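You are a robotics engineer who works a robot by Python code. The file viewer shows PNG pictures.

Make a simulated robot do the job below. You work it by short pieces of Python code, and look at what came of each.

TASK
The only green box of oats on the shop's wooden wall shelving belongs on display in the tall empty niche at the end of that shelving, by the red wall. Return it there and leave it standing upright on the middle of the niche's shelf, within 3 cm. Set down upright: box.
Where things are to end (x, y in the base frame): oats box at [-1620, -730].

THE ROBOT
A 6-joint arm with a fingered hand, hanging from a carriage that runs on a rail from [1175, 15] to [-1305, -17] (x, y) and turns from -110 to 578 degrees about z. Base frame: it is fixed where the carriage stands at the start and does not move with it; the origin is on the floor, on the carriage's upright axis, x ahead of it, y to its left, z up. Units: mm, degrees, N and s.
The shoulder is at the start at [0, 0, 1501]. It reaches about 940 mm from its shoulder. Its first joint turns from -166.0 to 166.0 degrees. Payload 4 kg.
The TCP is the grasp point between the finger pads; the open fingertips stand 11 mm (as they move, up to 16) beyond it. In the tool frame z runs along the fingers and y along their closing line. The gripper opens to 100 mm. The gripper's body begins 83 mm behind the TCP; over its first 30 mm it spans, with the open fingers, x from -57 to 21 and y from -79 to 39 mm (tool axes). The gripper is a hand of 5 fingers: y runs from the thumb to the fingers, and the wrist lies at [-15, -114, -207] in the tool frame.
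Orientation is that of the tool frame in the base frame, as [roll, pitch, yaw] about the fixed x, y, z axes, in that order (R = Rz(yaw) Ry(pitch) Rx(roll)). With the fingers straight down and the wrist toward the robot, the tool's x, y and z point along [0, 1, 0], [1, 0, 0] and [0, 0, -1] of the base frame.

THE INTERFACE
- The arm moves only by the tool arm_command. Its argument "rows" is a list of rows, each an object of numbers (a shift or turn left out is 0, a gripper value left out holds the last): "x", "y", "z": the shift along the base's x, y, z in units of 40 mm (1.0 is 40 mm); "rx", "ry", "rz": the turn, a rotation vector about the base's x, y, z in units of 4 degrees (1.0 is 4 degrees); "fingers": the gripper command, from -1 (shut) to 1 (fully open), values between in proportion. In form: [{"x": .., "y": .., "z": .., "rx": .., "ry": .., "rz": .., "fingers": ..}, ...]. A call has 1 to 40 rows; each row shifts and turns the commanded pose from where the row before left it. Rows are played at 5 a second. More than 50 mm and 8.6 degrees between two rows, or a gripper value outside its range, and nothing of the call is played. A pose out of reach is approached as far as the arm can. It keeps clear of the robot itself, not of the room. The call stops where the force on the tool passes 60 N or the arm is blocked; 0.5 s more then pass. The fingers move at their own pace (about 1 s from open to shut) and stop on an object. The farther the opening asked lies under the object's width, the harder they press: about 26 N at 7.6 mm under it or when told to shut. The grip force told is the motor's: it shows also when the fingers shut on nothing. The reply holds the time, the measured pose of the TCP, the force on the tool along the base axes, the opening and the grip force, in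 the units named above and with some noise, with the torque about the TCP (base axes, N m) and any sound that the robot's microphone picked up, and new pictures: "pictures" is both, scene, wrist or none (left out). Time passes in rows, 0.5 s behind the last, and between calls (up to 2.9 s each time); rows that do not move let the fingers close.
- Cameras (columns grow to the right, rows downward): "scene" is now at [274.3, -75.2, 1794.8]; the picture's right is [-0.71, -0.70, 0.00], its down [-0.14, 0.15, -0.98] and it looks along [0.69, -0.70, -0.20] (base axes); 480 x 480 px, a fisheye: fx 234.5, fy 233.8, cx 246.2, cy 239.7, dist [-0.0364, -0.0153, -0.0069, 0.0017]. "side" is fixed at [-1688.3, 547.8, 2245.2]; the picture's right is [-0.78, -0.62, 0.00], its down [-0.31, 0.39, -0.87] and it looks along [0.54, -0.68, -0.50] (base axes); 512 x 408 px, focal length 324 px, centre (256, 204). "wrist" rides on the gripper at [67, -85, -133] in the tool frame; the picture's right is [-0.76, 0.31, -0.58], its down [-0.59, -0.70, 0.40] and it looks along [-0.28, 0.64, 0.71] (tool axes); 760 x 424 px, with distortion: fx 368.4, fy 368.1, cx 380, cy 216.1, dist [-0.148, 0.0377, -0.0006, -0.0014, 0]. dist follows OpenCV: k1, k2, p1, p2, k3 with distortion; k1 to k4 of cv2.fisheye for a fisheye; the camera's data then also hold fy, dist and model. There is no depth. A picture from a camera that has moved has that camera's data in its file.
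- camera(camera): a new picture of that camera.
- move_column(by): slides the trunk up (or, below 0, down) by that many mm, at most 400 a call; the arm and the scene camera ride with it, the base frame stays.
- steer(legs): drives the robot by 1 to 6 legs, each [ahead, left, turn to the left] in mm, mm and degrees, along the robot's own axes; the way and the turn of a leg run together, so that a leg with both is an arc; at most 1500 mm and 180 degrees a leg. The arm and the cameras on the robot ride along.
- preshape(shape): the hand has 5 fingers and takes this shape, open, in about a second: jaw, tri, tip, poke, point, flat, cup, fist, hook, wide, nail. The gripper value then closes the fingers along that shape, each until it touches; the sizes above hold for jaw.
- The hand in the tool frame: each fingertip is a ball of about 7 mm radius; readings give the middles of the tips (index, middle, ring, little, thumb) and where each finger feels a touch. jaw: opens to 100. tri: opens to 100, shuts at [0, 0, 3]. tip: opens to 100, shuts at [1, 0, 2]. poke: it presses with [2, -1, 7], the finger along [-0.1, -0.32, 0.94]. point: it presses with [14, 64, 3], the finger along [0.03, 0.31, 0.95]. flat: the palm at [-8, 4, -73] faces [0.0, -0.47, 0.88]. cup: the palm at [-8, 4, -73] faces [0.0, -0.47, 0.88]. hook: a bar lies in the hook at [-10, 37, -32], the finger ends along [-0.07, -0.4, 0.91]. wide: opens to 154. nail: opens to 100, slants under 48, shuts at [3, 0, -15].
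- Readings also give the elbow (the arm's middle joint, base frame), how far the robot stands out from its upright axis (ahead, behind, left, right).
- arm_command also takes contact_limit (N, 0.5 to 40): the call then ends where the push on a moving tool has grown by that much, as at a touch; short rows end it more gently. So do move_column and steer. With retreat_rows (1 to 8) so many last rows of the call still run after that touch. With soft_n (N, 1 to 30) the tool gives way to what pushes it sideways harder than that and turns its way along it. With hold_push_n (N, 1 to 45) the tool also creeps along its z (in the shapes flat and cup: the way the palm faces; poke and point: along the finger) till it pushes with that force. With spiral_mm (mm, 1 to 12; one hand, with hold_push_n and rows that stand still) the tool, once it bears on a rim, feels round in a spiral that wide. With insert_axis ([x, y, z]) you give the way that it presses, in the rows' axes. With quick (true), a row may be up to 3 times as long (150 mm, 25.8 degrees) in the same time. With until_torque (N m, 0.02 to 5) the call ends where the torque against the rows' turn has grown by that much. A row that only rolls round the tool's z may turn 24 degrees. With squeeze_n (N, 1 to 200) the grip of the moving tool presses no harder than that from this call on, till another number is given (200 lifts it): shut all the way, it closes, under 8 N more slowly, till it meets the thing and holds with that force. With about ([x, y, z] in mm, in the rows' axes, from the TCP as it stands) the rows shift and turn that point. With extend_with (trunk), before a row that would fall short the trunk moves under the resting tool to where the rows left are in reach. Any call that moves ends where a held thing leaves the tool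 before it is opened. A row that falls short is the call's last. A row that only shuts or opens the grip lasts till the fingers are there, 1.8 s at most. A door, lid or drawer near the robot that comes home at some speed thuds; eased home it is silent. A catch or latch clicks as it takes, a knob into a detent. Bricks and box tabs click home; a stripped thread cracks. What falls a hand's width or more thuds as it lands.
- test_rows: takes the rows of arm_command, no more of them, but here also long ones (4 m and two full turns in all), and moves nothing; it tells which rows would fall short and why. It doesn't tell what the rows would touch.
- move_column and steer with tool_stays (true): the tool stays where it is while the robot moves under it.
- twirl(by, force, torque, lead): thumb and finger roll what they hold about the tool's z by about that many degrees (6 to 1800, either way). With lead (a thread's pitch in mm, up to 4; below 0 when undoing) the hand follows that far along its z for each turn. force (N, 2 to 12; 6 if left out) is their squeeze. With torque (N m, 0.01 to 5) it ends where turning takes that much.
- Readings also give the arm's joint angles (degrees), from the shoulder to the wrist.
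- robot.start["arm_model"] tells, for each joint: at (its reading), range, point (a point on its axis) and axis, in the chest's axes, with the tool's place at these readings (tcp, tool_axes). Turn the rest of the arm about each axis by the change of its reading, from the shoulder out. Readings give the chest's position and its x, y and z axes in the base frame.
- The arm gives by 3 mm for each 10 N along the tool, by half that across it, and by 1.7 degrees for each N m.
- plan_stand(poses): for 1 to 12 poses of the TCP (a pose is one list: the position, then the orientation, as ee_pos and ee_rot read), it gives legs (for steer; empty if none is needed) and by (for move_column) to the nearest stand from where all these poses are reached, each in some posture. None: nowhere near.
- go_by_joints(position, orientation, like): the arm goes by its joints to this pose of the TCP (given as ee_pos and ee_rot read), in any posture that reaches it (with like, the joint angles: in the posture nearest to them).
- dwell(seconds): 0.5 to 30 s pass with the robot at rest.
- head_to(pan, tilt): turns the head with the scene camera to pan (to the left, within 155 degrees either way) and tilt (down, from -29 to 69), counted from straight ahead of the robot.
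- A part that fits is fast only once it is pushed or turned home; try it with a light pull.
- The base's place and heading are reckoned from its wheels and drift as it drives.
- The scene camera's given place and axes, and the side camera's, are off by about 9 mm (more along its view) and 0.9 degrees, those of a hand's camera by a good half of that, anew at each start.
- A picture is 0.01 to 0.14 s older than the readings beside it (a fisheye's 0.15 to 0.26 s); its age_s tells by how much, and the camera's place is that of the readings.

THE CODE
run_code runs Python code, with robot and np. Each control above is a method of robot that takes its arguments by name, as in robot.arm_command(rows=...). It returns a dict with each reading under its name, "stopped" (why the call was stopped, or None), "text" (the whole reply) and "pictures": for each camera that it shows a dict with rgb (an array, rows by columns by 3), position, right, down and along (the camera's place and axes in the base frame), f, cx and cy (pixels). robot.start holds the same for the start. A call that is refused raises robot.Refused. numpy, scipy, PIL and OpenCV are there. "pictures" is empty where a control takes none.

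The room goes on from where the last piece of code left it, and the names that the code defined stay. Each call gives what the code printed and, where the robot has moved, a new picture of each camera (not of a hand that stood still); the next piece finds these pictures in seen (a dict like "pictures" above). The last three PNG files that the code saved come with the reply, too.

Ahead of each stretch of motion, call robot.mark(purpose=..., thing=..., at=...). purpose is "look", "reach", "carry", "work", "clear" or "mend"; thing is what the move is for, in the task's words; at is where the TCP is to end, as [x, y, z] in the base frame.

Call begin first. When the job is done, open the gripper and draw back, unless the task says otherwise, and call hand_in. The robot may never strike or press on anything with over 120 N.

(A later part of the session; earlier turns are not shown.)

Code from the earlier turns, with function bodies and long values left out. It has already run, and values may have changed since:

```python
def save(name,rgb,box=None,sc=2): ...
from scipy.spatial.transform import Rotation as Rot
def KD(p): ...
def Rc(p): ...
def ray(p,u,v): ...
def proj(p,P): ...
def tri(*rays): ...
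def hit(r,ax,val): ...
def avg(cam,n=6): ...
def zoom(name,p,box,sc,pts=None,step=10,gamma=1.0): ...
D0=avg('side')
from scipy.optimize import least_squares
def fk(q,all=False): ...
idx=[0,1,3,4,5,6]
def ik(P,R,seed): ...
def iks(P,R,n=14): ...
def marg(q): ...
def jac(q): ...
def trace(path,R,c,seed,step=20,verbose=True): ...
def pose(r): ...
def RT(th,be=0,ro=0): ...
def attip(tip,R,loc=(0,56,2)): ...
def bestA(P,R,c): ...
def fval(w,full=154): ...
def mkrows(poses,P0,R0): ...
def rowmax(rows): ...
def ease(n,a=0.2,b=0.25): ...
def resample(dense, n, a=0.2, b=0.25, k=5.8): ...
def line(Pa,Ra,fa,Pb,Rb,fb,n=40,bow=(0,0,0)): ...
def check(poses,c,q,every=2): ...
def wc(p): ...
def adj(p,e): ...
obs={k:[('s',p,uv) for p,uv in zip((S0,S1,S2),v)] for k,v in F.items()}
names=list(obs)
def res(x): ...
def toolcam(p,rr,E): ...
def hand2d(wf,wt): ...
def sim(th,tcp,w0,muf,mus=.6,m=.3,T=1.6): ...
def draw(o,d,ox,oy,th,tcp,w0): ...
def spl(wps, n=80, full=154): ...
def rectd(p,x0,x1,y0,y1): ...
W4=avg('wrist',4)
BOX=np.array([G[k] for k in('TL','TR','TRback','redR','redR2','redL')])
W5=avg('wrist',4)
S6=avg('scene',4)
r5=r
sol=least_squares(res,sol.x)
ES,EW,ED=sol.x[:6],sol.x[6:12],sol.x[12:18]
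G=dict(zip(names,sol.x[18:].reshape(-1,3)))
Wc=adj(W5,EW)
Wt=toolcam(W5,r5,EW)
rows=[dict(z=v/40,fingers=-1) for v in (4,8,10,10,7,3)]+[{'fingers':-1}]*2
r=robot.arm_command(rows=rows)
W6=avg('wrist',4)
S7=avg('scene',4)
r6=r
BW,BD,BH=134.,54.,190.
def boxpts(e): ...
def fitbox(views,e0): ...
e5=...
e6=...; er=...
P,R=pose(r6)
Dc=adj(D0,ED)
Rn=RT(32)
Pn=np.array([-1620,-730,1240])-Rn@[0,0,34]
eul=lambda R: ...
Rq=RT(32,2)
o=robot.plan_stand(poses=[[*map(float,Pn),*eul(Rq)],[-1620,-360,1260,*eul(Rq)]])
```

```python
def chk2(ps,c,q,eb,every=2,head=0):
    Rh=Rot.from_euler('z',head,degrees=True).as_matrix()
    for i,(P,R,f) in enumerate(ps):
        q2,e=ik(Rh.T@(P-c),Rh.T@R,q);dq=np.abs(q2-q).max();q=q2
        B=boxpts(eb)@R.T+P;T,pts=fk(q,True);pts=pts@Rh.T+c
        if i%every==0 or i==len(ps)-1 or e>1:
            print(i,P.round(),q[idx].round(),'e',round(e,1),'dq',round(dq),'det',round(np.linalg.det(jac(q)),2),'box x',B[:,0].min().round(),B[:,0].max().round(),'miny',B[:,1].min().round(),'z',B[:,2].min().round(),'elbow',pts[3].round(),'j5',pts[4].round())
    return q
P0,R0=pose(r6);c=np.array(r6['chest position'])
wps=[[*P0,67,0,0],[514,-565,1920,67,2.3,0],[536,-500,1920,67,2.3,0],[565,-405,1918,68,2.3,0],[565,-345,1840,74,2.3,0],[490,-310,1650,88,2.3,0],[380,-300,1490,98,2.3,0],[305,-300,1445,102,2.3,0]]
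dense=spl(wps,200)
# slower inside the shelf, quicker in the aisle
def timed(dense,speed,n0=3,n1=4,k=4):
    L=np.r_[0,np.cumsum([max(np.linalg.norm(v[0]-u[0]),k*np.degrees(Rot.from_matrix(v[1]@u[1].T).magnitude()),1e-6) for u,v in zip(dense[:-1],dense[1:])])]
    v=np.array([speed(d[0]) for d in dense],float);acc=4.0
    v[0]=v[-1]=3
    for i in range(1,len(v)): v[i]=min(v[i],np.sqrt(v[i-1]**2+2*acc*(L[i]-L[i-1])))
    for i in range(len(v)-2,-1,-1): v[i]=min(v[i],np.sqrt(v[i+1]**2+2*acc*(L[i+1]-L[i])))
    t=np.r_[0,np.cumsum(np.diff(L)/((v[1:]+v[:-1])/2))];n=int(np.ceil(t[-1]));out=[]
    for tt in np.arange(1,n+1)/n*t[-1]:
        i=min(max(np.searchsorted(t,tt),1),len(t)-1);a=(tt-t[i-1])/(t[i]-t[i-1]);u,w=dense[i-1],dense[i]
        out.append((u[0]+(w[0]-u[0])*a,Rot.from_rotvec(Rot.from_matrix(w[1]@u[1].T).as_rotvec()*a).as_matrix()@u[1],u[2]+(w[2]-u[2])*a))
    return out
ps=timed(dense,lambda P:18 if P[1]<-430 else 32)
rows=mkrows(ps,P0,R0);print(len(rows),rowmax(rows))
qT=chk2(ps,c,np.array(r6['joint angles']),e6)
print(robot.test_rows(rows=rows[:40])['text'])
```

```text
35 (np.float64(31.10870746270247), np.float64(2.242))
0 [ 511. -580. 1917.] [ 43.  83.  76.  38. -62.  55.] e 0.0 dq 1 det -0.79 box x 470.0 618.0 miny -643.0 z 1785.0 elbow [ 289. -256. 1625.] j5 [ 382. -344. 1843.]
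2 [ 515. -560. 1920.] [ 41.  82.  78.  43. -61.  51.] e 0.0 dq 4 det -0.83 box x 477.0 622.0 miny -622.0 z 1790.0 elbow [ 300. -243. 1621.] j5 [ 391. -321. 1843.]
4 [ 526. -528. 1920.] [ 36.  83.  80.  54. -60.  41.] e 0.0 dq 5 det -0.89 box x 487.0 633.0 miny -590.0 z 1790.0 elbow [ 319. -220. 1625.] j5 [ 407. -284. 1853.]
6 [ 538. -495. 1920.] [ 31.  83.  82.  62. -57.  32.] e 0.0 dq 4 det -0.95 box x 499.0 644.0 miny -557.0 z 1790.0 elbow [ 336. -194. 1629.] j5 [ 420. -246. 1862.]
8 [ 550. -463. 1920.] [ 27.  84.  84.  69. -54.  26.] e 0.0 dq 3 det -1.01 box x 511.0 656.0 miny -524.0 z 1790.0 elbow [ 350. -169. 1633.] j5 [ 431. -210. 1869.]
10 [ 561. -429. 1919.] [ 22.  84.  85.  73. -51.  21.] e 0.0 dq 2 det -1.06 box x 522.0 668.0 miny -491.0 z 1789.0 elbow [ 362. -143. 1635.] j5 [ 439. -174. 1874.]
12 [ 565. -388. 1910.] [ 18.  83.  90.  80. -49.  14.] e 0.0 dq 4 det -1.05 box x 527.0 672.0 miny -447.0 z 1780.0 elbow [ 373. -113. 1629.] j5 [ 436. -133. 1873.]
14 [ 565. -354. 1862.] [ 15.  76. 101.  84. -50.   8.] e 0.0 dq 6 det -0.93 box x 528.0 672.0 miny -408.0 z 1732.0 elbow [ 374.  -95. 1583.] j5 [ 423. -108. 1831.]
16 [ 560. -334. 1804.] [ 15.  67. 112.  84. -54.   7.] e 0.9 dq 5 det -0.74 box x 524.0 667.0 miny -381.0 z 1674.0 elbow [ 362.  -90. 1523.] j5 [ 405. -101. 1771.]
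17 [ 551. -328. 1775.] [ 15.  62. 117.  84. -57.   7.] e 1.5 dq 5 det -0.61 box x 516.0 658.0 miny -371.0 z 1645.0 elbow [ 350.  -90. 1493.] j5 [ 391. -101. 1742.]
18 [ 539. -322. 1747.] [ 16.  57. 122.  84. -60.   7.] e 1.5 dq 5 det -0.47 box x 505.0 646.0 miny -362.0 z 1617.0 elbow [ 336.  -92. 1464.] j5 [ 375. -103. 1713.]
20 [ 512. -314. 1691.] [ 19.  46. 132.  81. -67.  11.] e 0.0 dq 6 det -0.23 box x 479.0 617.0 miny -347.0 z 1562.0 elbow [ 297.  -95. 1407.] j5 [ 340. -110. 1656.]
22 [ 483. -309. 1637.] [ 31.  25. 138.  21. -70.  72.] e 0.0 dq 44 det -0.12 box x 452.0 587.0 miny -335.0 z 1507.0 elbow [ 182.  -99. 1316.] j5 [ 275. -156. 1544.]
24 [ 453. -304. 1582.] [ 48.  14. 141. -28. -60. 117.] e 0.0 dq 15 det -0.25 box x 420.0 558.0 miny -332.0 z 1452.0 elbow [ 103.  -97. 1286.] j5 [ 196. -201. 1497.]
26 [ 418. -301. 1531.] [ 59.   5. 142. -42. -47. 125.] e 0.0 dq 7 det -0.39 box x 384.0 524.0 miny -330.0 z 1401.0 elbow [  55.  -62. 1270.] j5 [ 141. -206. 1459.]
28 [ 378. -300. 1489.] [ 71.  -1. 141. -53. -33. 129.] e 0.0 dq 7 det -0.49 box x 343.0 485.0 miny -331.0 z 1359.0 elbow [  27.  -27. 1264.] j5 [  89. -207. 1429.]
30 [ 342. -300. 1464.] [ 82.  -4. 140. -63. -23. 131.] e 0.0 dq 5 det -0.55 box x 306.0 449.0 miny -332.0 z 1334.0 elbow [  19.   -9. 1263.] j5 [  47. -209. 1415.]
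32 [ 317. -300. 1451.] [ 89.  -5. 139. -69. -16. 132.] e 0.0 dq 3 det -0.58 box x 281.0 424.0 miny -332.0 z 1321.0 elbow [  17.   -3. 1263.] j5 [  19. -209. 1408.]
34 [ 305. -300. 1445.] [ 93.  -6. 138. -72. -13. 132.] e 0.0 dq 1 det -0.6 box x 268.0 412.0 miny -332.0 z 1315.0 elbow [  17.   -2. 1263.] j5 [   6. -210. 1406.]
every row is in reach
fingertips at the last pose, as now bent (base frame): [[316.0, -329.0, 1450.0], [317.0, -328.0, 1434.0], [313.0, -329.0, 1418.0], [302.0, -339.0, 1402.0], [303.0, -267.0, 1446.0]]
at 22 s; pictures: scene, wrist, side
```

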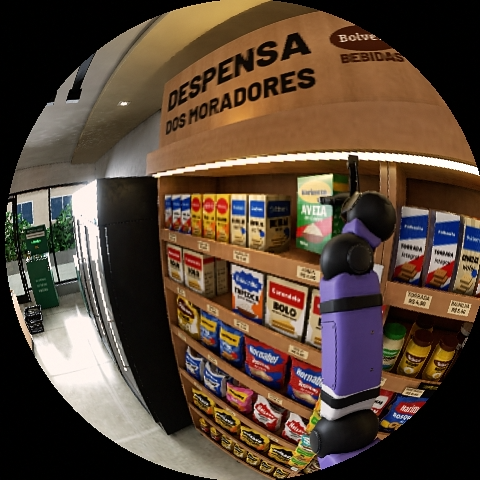

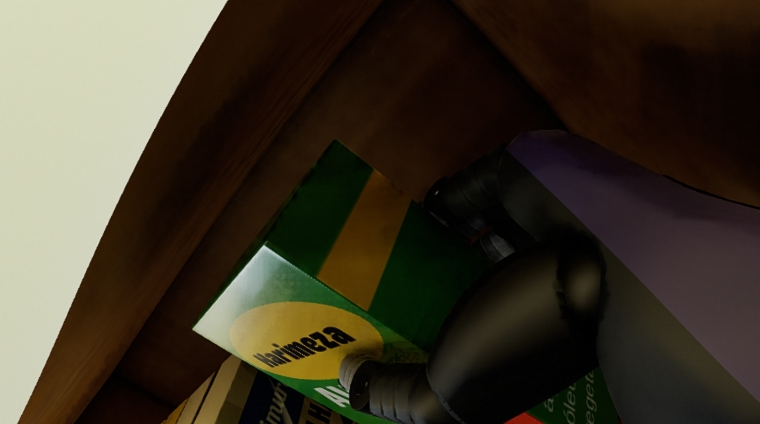

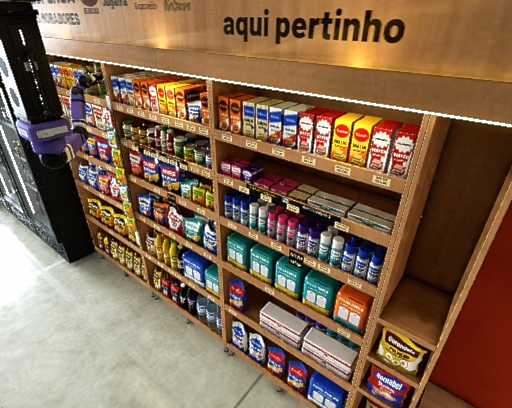

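```python
wps=[[*P0,67,0,0],[514,-565,1920,67,2.3,0],[536,-500,1920,67,2.3,0],[567,-415,1918,69,2.3,0],[600,-375,1830,76,2.3,0],[600,-350,1650,87,2.3,0],[510,-325,1490,97,2.3,0],[305,-300,1430,102,2.3,0]]
dense=spl(wps,200)
ps=timed(dense,lambda P:18 if P[1]<-440 else 34)
rows=mkrows(ps,P0,R0);print(len(rows),rowmax(rows))
qT=chk2(ps,c,np.array(r6['joint angles']),e6)
print(robot.test_rows(rows=rows[:40])['text'])
```

```text
36 (np.float64(33.8353363216623), np.float64(2.2596))
0 [ 511. -580. 1917.] [ 43.  83.  76.  38. -62.  55.] e 0.0 dq 1 det -0.79 box x 470.0 618.0 miny -643.0 z 1785.0 elbow [ 289. -256. 1625.] j5 [ 382. -344. 1843.]
2 [ 515. -559. 1920.] [ 41.  82.  78.  44. -61.  51.] e 0.0 dq 4 det -0.83 box x 477.0 622.0 miny -621.0 z 1790.0 elbow [ 301. -243. 1621.] j5 [ 391. -320. 1844.]
4 [ 526. -526. 1920.] [ 36.  83.  81.  54. -60.  40.] e 0.0 dq 5 det -0.89 box x 488.0 633.0 miny -588.0 z 1790.0 elbow [ 320. -218. 1625.] j5 [ 408. -281. 1853.]
6 [ 538. -493. 1920.] [ 31.  83.  82.  63. -57.  32.] e 0.0 dq 4 det -0.96 box x 500.0 645.0 miny -555.0 z 1790.0 elbow [ 337. -192. 1630.] j5 [ 421. -243. 1862.]
8 [ 550. -459. 1920.] [ 27.  84.  84.  69. -54.  25.] e 0.0 dq 3 det -1.0 box x 511.0 657.0 miny -520.0 z 1790.0 elbow [ 351. -167. 1633.] j5 [ 430. -206. 1869.]
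10 [ 563. -424. 1919.] [ 22.  84.  86.  74. -52.  20.] e 0.0 dq 2 det -1.03 box x 524.0 670.0 miny -483.0 z 1789.0 elbow [ 363. -141. 1635.] j5 [ 437. -171. 1874.]
12 [ 586. -393. 1891.] [ 19.  80.  90.  74. -52.  21.] e 0.0 dq 3 det -1.03 box x 548.0 693.0 miny -447.0 z 1761.0 elbow [ 369. -121. 1607.] j5 [ 446. -147. 1846.]
14 [ 600. -375. 1830.] [ 19.  70.  98.  69. -55.  26.] e 0.0 dq 5 det -0.94 box x 564.0 707.0 miny -423.0 z 1700.0 elbow [ 360. -115. 1543.] j5 [ 445. -143. 1779.]
16 [ 600. -364. 1763.] [ 20.  58. 106.  59. -58.  36.] e 0.0 dq 6 det -0.78 box x 565.0 707.0 miny -404.0 z 1633.0 elbow [ 332. -114. 1471.] j5 [ 429. -150. 1701.]
18 [ 600. -356. 1696.] [ 23.  45. 112.  41. -59.  55.] e 0.0 dq 10 det -0.71 box x 567.0 706.0 miny -389.0 z 1566.0 elbow [ 285. -114. 1402.] j5 [ 405. -166. 1618.]
20 [ 598. -347. 1629.] [ 27.  34. 114.  20. -55.  74.] e 0.0 dq 10 det -0.78 box x 567.0 702.0 miny -374.0 z 1499.0 elbow [ 230. -111. 1350.] j5 [ 374. -185. 1543.]
22 [ 574. -338. 1566.] [ 33.  24. 118.   3. -49.  89.] e 0.0 dq 8 det -0.85 box x 541.0 679.0 miny -366.0 z 1437.0 elbow [ 170. -100. 1311.] j5 [ 325. -202. 1482.]
24 [ 535. -330. 1512.] [ 40.  14. 121. -12. -43. 100.] e 0.0 dq 7 det -0.88 box x 501.0 641.0 miny -359.0 z 1382.0 elbow [ 113.  -82. 1285.] j5 [ 267. -213. 1435.]
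26 [ 481. -320. 1473.] [ 50.   5. 126. -27. -36. 108.] e 0.0 dq 7 det -0.83 box x 446.0 588.0 miny -351.0 z 1343.0 elbow [  63.  -55. 1270.] j5 [ 200. -219. 1404.]
28 [ 421. -312. 1448.] [ 63.  -2. 130. -42. -28. 116.] e 0.0 dq 8 det -0.74 box x 384.0 527.0 miny -343.0 z 1318.0 elbow [  30.  -24. 1264.] j5 [ 130. -219. 1389.]
30 [ 369. -306. 1435.] [ 75.  -5. 133. -55. -22. 121.] e 0.0 dq 6 det -0.68 box x 332.0 476.0 miny -338.0 z 1306.0 elbow [  18.   -2. 1263.] j5 [  73. -216. 1385.]
32 [ 332. -302. 1431.] [ 86.  -7. 135. -65. -16. 125.] e 0.0 dq 5 det -0.64 box x 295.0 438.0 miny -335.0 z 1301.0 elbow [  17.    7. 1263.] j5 [  34. -212. 1387.]
34 [ 310. -300. 1430.] [ 92.  -7. 136. -70. -13. 128.] e 0.0 dq 2 det -0.62 box x 273.0 417.0 miny -333.0 z 1300.0 elbow [  18.    9. 1263.] j5 [  12. -209. 1390.]
35 [ 305. -300. 1430.] [ 93.  -7. 136. -71. -12. 128.] e 0.0 dq 1 det -0.62 box x 268.0 412.0 miny -332.0 z 1300.0 elbow [  18.    9. 1263.] j5 [   7. -208. 1391.]
every row is in reach
fingertips at the last pose, as now bent (base frame): [[316.0, -329.0, 1435.0], [317.0, -329.0, 1419.0], [313.0, -330.0, 1403.0], [302.0, -339.0, 1386.0], [303.0, -267.0, 1430.0]]
at 22 s; pictures: scene, wrist, side
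```

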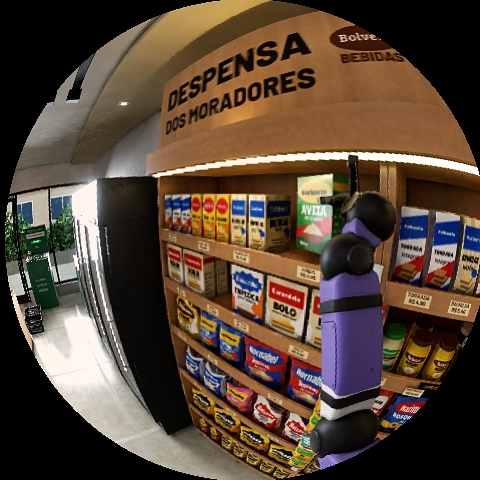

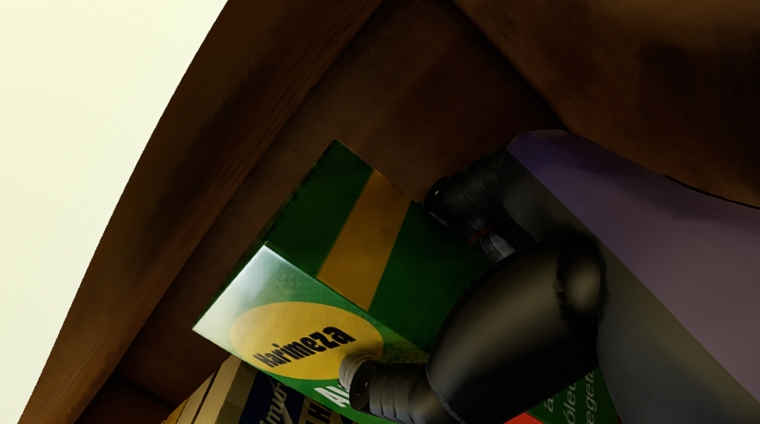

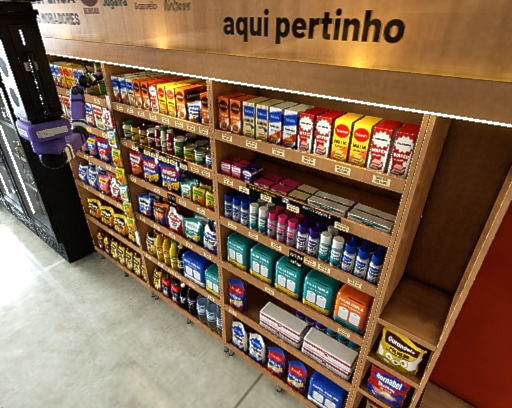

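```python
robot.mark(purpose='carry',thing='green box of oats',at=[305,-300,1430])
r=robot.arm_command(rows=rows); print(r['text'])
W7=avg('wrist',4); S8=avg('scene',4); r7=r
zoom('a.png',W7,(0,0,760,424),1.8,[(264,244),(335.5,139.5),(191.5,329)],step=40,gamma=.7)
```

```text
time: 29.8
ee_pos: [305.0, -299.8, 1430.9]
ee_rot: [4.5, -87.5, -172.5]
force: [-0.4, 0.3, -3.7]
torque: [-0.06, 0.1, 0.03]
gripper_width: 46.6
grip_force: 26.6
shape: wide
fingertips: [[5.3, 30.9, 4.3], [-10.8, 32.2, 4.2], [-28.5, 31.0, 1.4], [-42.9, 43.0, -15.5], [-1.9, -32.1, 3.2]]
touch: [[5.6, 27.4, 2.7], [-10.3, 27.3, 4.2], [-28.3, 27.3, 1.1], -, [-0.9, -27.4, 2.8]]
joint angles: [92.8, -7.3, 0.0, 136.2, -71.0, -12.1, 127.8]
elbow: [16.6, 11.5, 1263.3]
joints allow a turn about the tool's z of: [10.0, -80.0]
trunk travel left (down, up): [-589.0, 11.0]
robot x, y, heading: [14.3, 0.8, 0.0]
stands out: [309.0, 94.0, 94.0, 368.0]
chest position: [17.5, -0.3, 1635.8]
chest axes: [[1.0, 0.0, -0.0001], [0.0, 1.0, 0.0001], [0.0001, -0.0001, 1.0]]
head pan, tilt: [-45.4, 11.8]
at 30 s; pictures: scene, wrist, side, a.png
```

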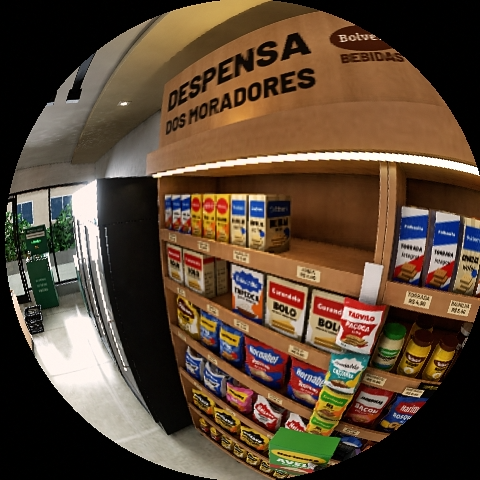

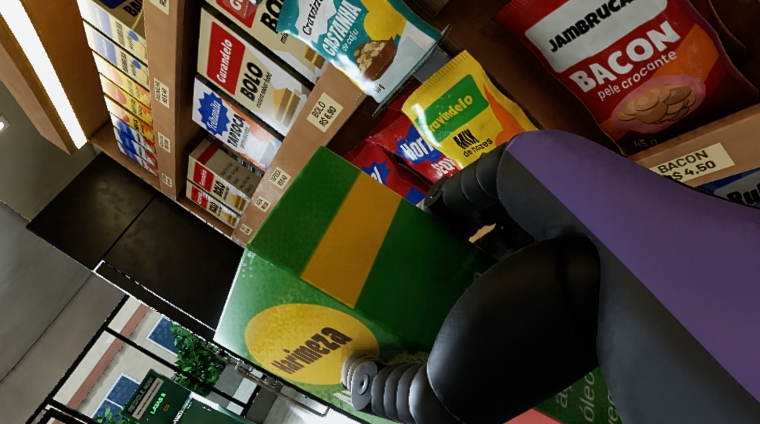

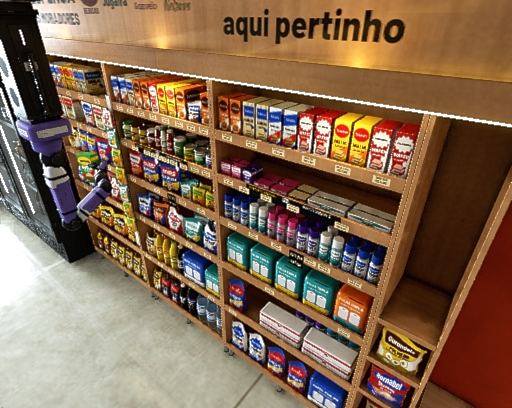

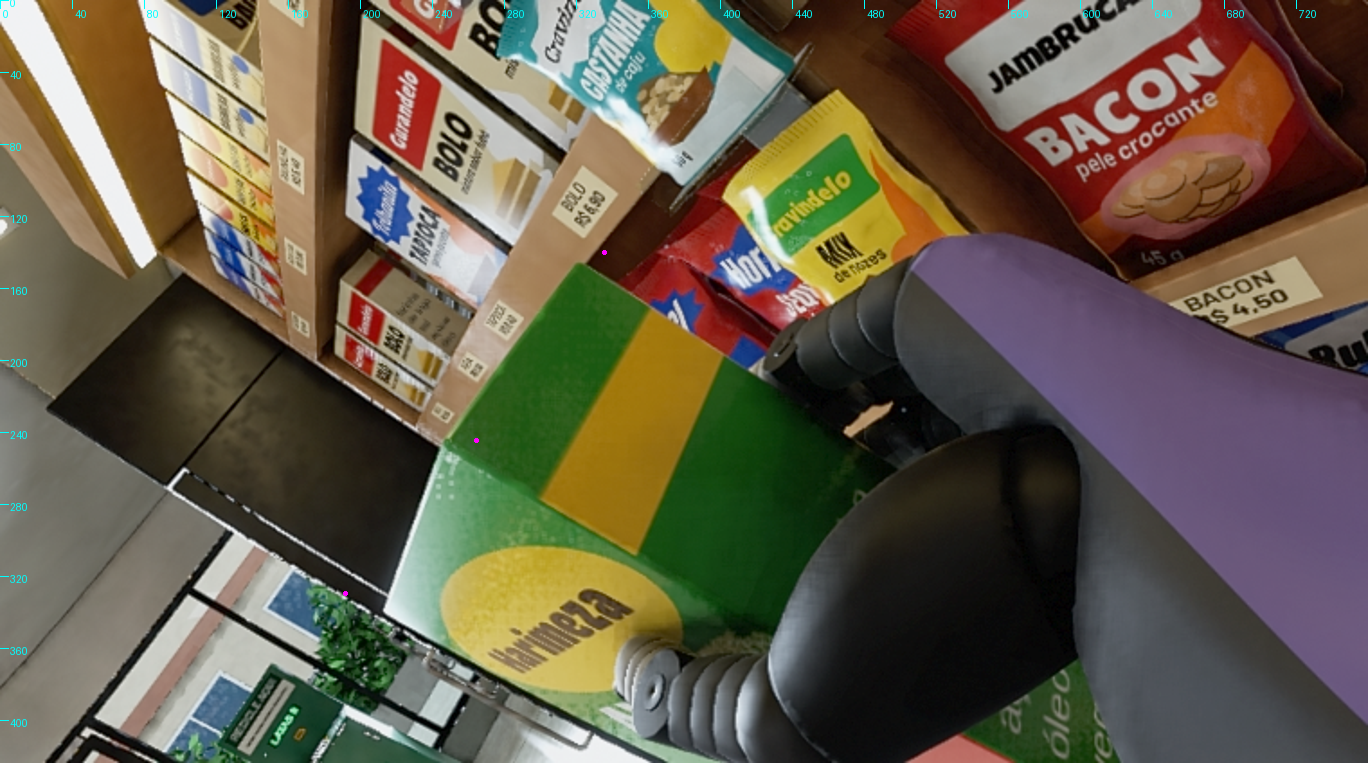

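```python
e7,er=fitbox([(toolcam(W7,r7,EW),{0:(246,246.5),1:(323.5,146),2:(214,339),(2,6):(355,424),(1,5):(420,206),(0,4):(354,308)},1.5)],e6);print(e7,er)
P,R=pose(r7);print(boxpts(e7)@R.T+P);print(boxpts(e7))
zoom('a.png',S8,(240,400,360,480),8,proj(adj(S8,ES),boxpts(e7)@R.T+P))
D1=avg('side',4)
zoom('b.png',D1,(30,120,140,230),8,proj(adj(D1,ED),boxpts(e7)@R.T+P))
```

```text
[ 52.9  -1.8  41.8   0.2 -10.3   3.8] 1.5511015949011648
[[ 272.8 -277.7 1496.4]
 [ 284.  -330.4 1493. ]
 [ 402.4 -248.9 1478.1]
 [ 413.6 -301.6 1474.7]
 [ 244.9 -271.5 1308.5]
 [ 256.2 -324.2 1305.1]
 [ 374.5 -242.6 1290.3]
 [ 385.7 -295.3 1286.8]]
[[  66.7  -28.1  -24. ]
 [  63.1   25.8  -24.2]
 [  42.7  -29.4  107.8]
 [  39.1   24.5  107.7]
 [-119.8  -40.6  -58.2]
 [-123.4   13.2  -58.3]
 [-143.8  -42.    73.7]
 [-147.4   11.9   73.6]]
at 30 s; pictures: a.png, b.png
```

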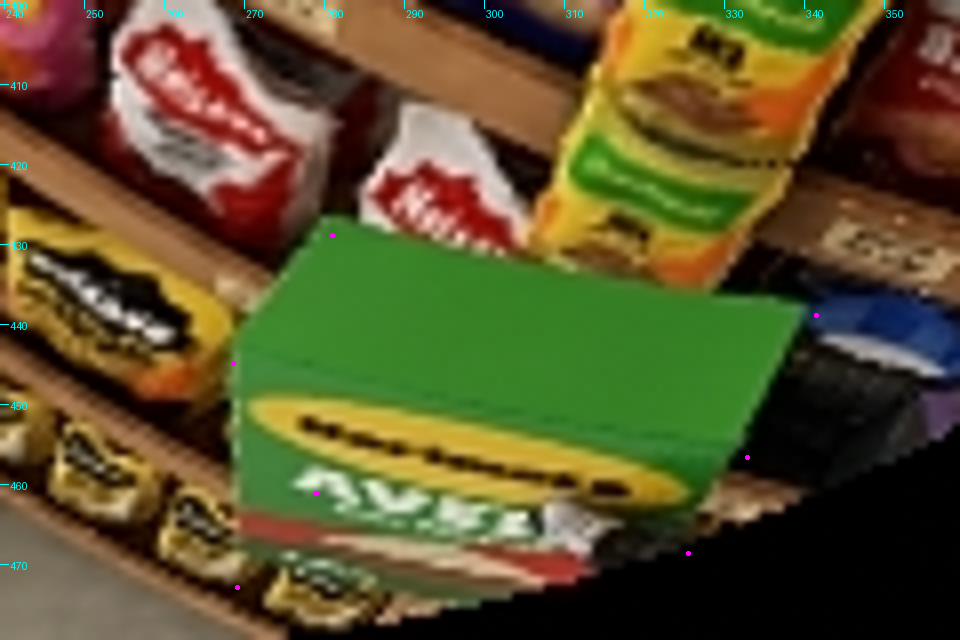

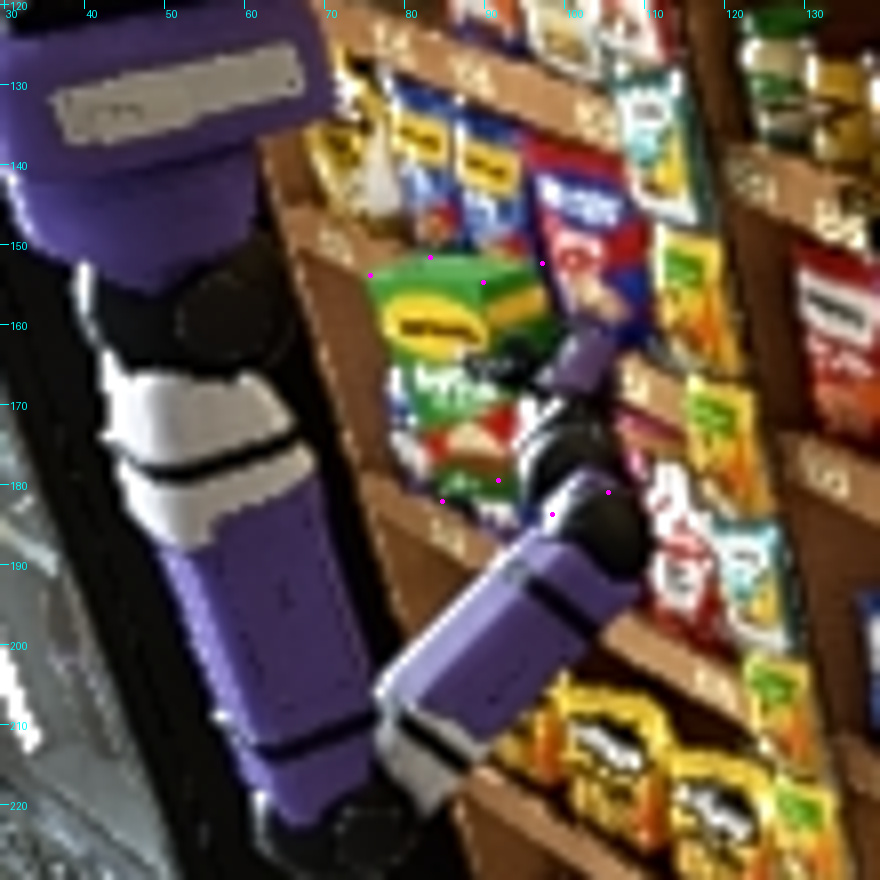

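```python
Rh=Rot.from_euler('z',-30,degrees=True).as_matrix()
for cz in (1330,1400,1460):
    cc=np.array([-1298,-17,cz])
    for be in (10,25):
        out=[]
        for P,th in (([-1638,-702,1232],32),([-1615,-540,1270],32),([-1580,-400,1275],34),([-1420,-380,1270],52)):
            q,e=ik(Rh.T@(np.array(P)-cc),Rh.T@RT(th,be),[110,20,0,100,-55,0,110]);out.append((q[idx].round().tolist(),round(e)))
        print(cz,be,out)
```

```text
1330 10 [([102.0, 42.0, 74.0, -38.0, -13.0, 112.0], 0), ([117.0, 29.0, 110.0, -57.0, -22.0, 135.0], 0), ([136.0, 22.0, 132.0, -75.0, -12.0, 157.0], 0), ([132.0, 15.0, 147.0, -81.0, -0.0, 168.0], 2)]
1330 25 [([100.0, 40.0, 68.0, -30.0, 4.0, 115.0], 0), ([112.0, 23.0, 107.0, -42.0, -10.0, 133.0], 0), ([131.0, 12.0, 128.0, -59.0, -5.0, 150.0], 0), ([127.0, 2.0, 143.0, -68.0, 3.0, 160.0], 0)]
1400 10 [([102.0, 38.0, 67.0, -37.0, -5.0, 105.0], 0), ([116.0, 22.0, 105.0, -53.0, -15.0, 125.0], 0), ([136.0, 13.0, 126.0, -72.0, -7.0, 142.0], 0), ([132.0, 4.0, 140.0, -82.0, 2.0, 149.0], 0)]
1400 25 [([100.0, 38.0, 58.0, -31.0, 14.0, 109.0], 0), ([112.0, 18.0, 100.0, -41.0, -1.0, 125.0], 0), ([131.0, 5.0, 121.0, -59.0, 2.0, 138.0], 0), ([127.0, -6.0, 134.0, -70.0, 9.0, 144.0], 0)]
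1460 10 [([102.0, 38.0, 58.0, -37.0, 4.0, 99.0], 0), ([116.0, 18.0, 99.0, -51.0, -9.0, 117.0], 0), ([136.0, 7.0, 118.0, -71.0, -3.0, 130.0], 0), ([132.0, -3.0, 131.0, -82.0, 4.0, 134.0], 0)]
1460 25 [([100.0, 41.0, 43.0, -34.0, 25.0, 102.0], 0), ([112.0, 15.0, 92.0, -42.0, 7.0, 118.0], 0), ([131.0, 2.0, 112.0, -60.0, 9.0, 128.0], 0), ([127.0, -9.0, 124.0, -72.0, 14.0, 131.0], 0)]
at 30 s; pictures: none, as the robot has not moved
```

```python
robot.mark(purpose='carry',thing='green box of oats',at=[-1175,-410,1250])
r=robot.move_column(by=-180); print(r['stopped'],r['ee_pos'])
r=robot.head_to(pan=-102,tilt=33); print(r['stopped']); S9=r['pictures']['scene']
r=robot.steer(legs=[[-1312,-17,0],[0,0,-25]]); print(r['text'])
W8=avg('wrist',4); S10=avg('scene',6); D2=avg('side',6); r8=r
zoom('a.png',W8,(0,0,760,424),1.8,[(246,246.5),(323.5,146),(214,339)],step=40,gamma=.7)
zoom('b.png',S10,(0,0,480,480),2.5,step=20,gamma=.8)
```

```text
None [305.3, -299.2, 1251.7]
None
time: 41.8
ee_pos: [-1146.3, -408.5, 1250.5]
ee_rot: [-4.6, -87.6, 172.8]
force: [-0.3, 0.6, -4.6]
torque: [0.03, 0.1, -0.01]
gripper_width: 51.5
grip_force: 25.8
shape: wide
fingertips: [[5.6, 31.6, 3.9], [-10.8, 32.2, 4.2], [-29.4, 31.2, 0.6], [-43.4, 54.3, -21.4], [-0.3, -32.0, 3.6]]
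touch: [[6.1, 27.9, 2.7], [-11.1, 27.3, 3.7], [-29.1, 27.3, 1.0], -, [-0.7, -26.6, 3.0]]
joint angles: [92.8, -7.0, 0.0, 136.3, -71.5, -12.4, 128.5]
elbow: [-1284.7, -9.3, 1082.2]
trunk travel left (down, up): [-409.0, 191.0]
robot x, y, heading: [-1286.8, -16.9, -24.1]
stands out: [309.0, 94.0, 94.0, 368.0]
chest position: [-1288.0, -17.4, 1455.7]
chest axes: [[0.9141, -0.4054, -0.0001], [0.4054, 0.9141, 0.0001], [0.0001, -0.0002, 1.0]]
head pan, tilt: [-102.0, 32.9]
at 42 s; pictures: scene, wrist, side, a.png, b.png
```

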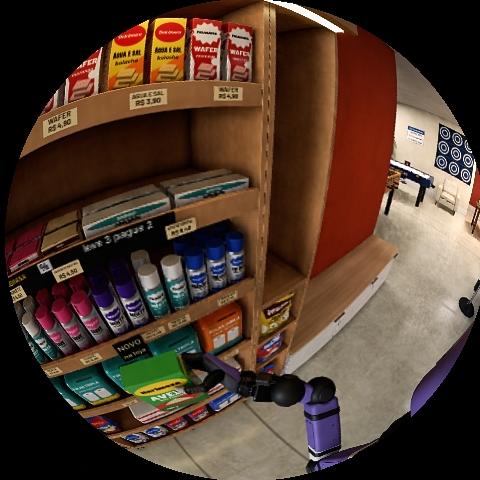

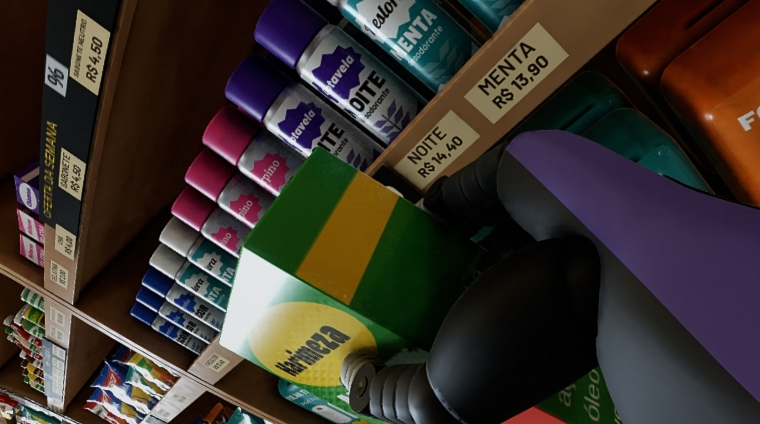

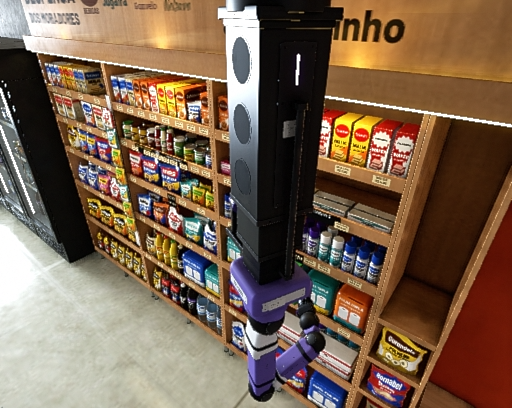

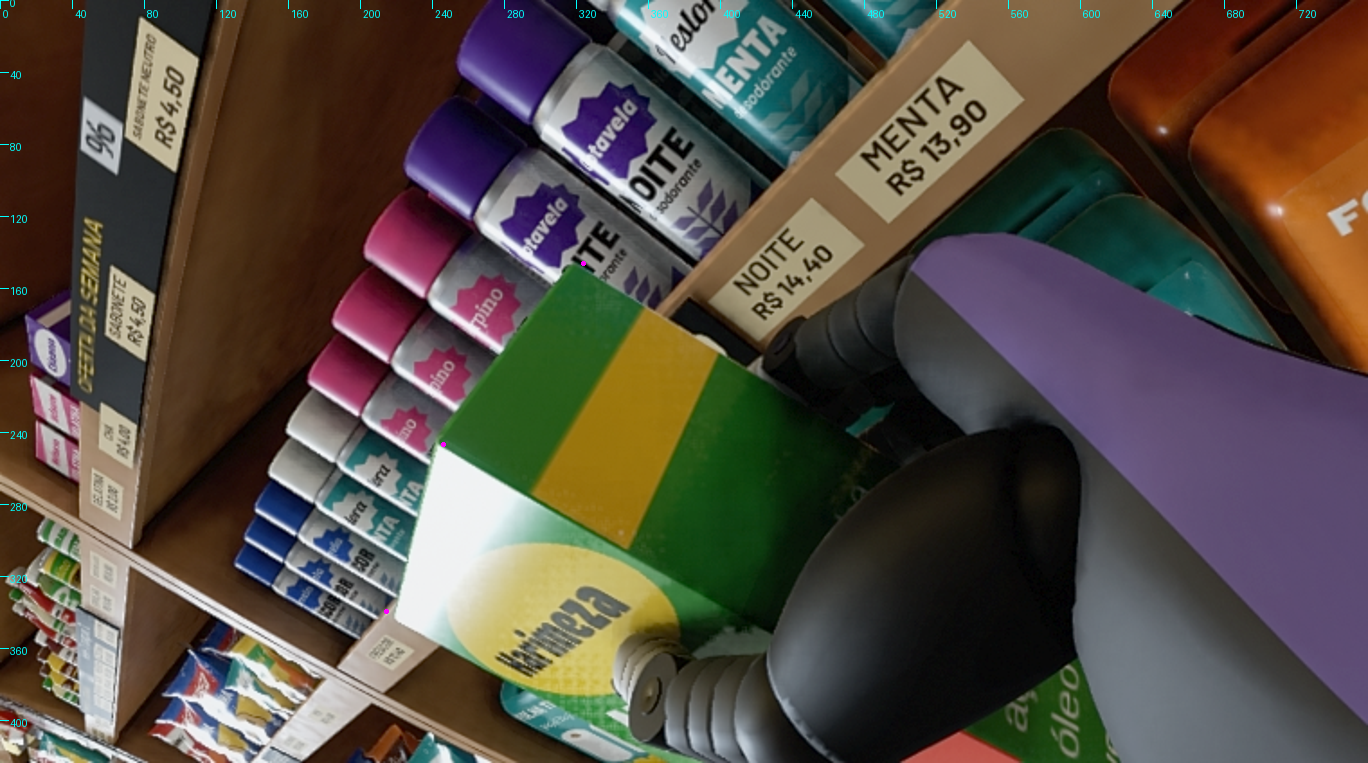

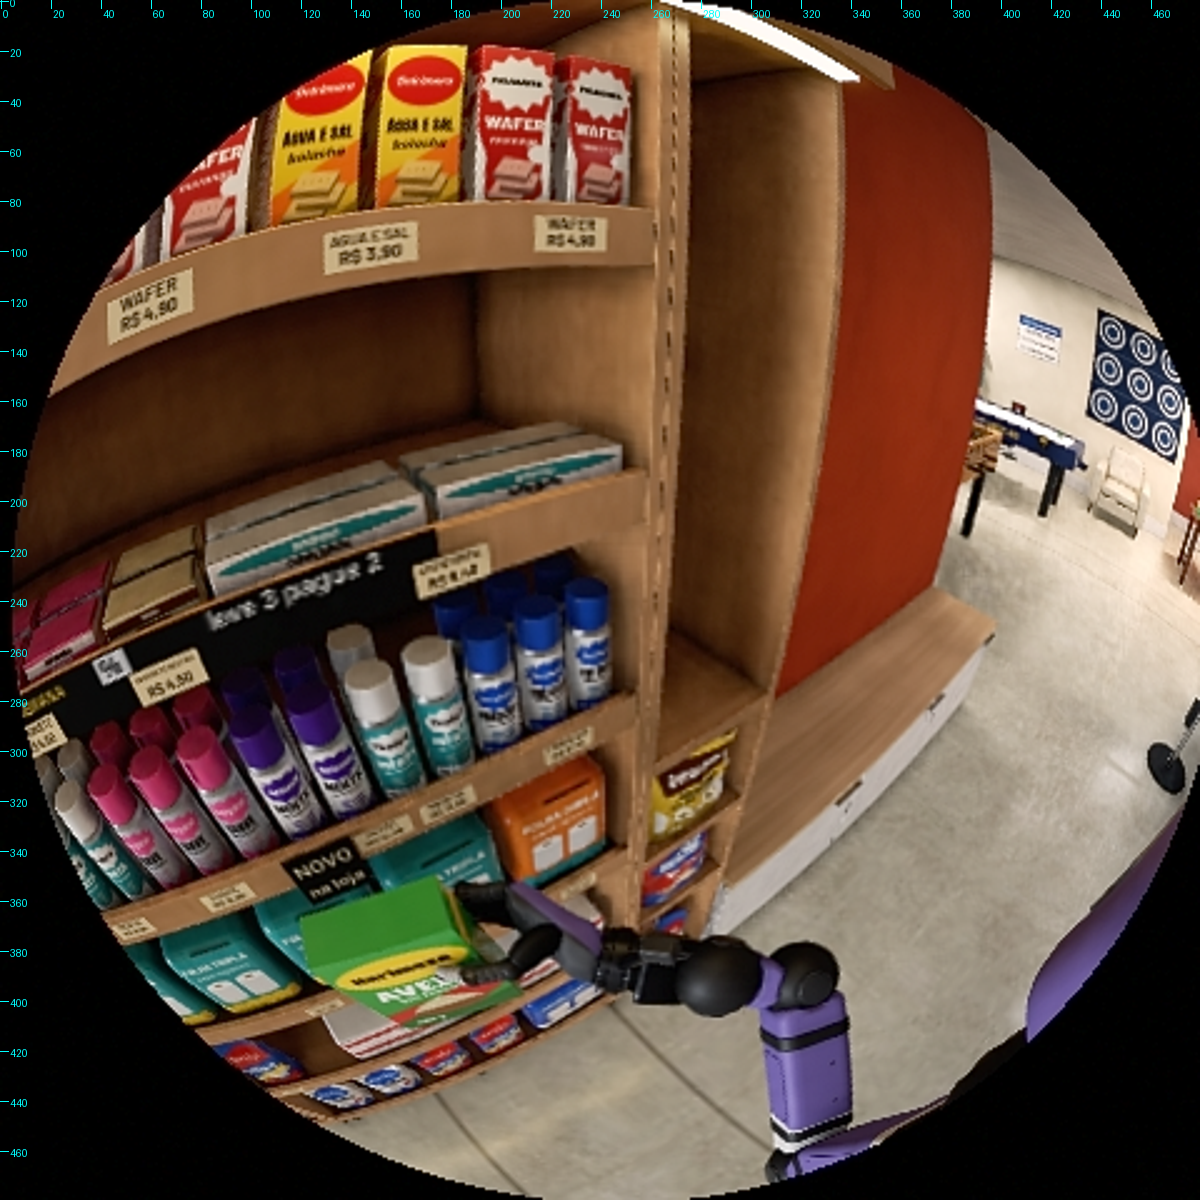

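```python
zoom('a.png',S10,(200,220,330,350),8,gamma=.7)
zoom('b.png',S10,(100,300,230,430),8,gamma=.8)
zoom('c.png',D0,(270,200,400,330),8,gamma=.8)
```

```text
at 42 s; pictures: a.png, b.png, c.png
```

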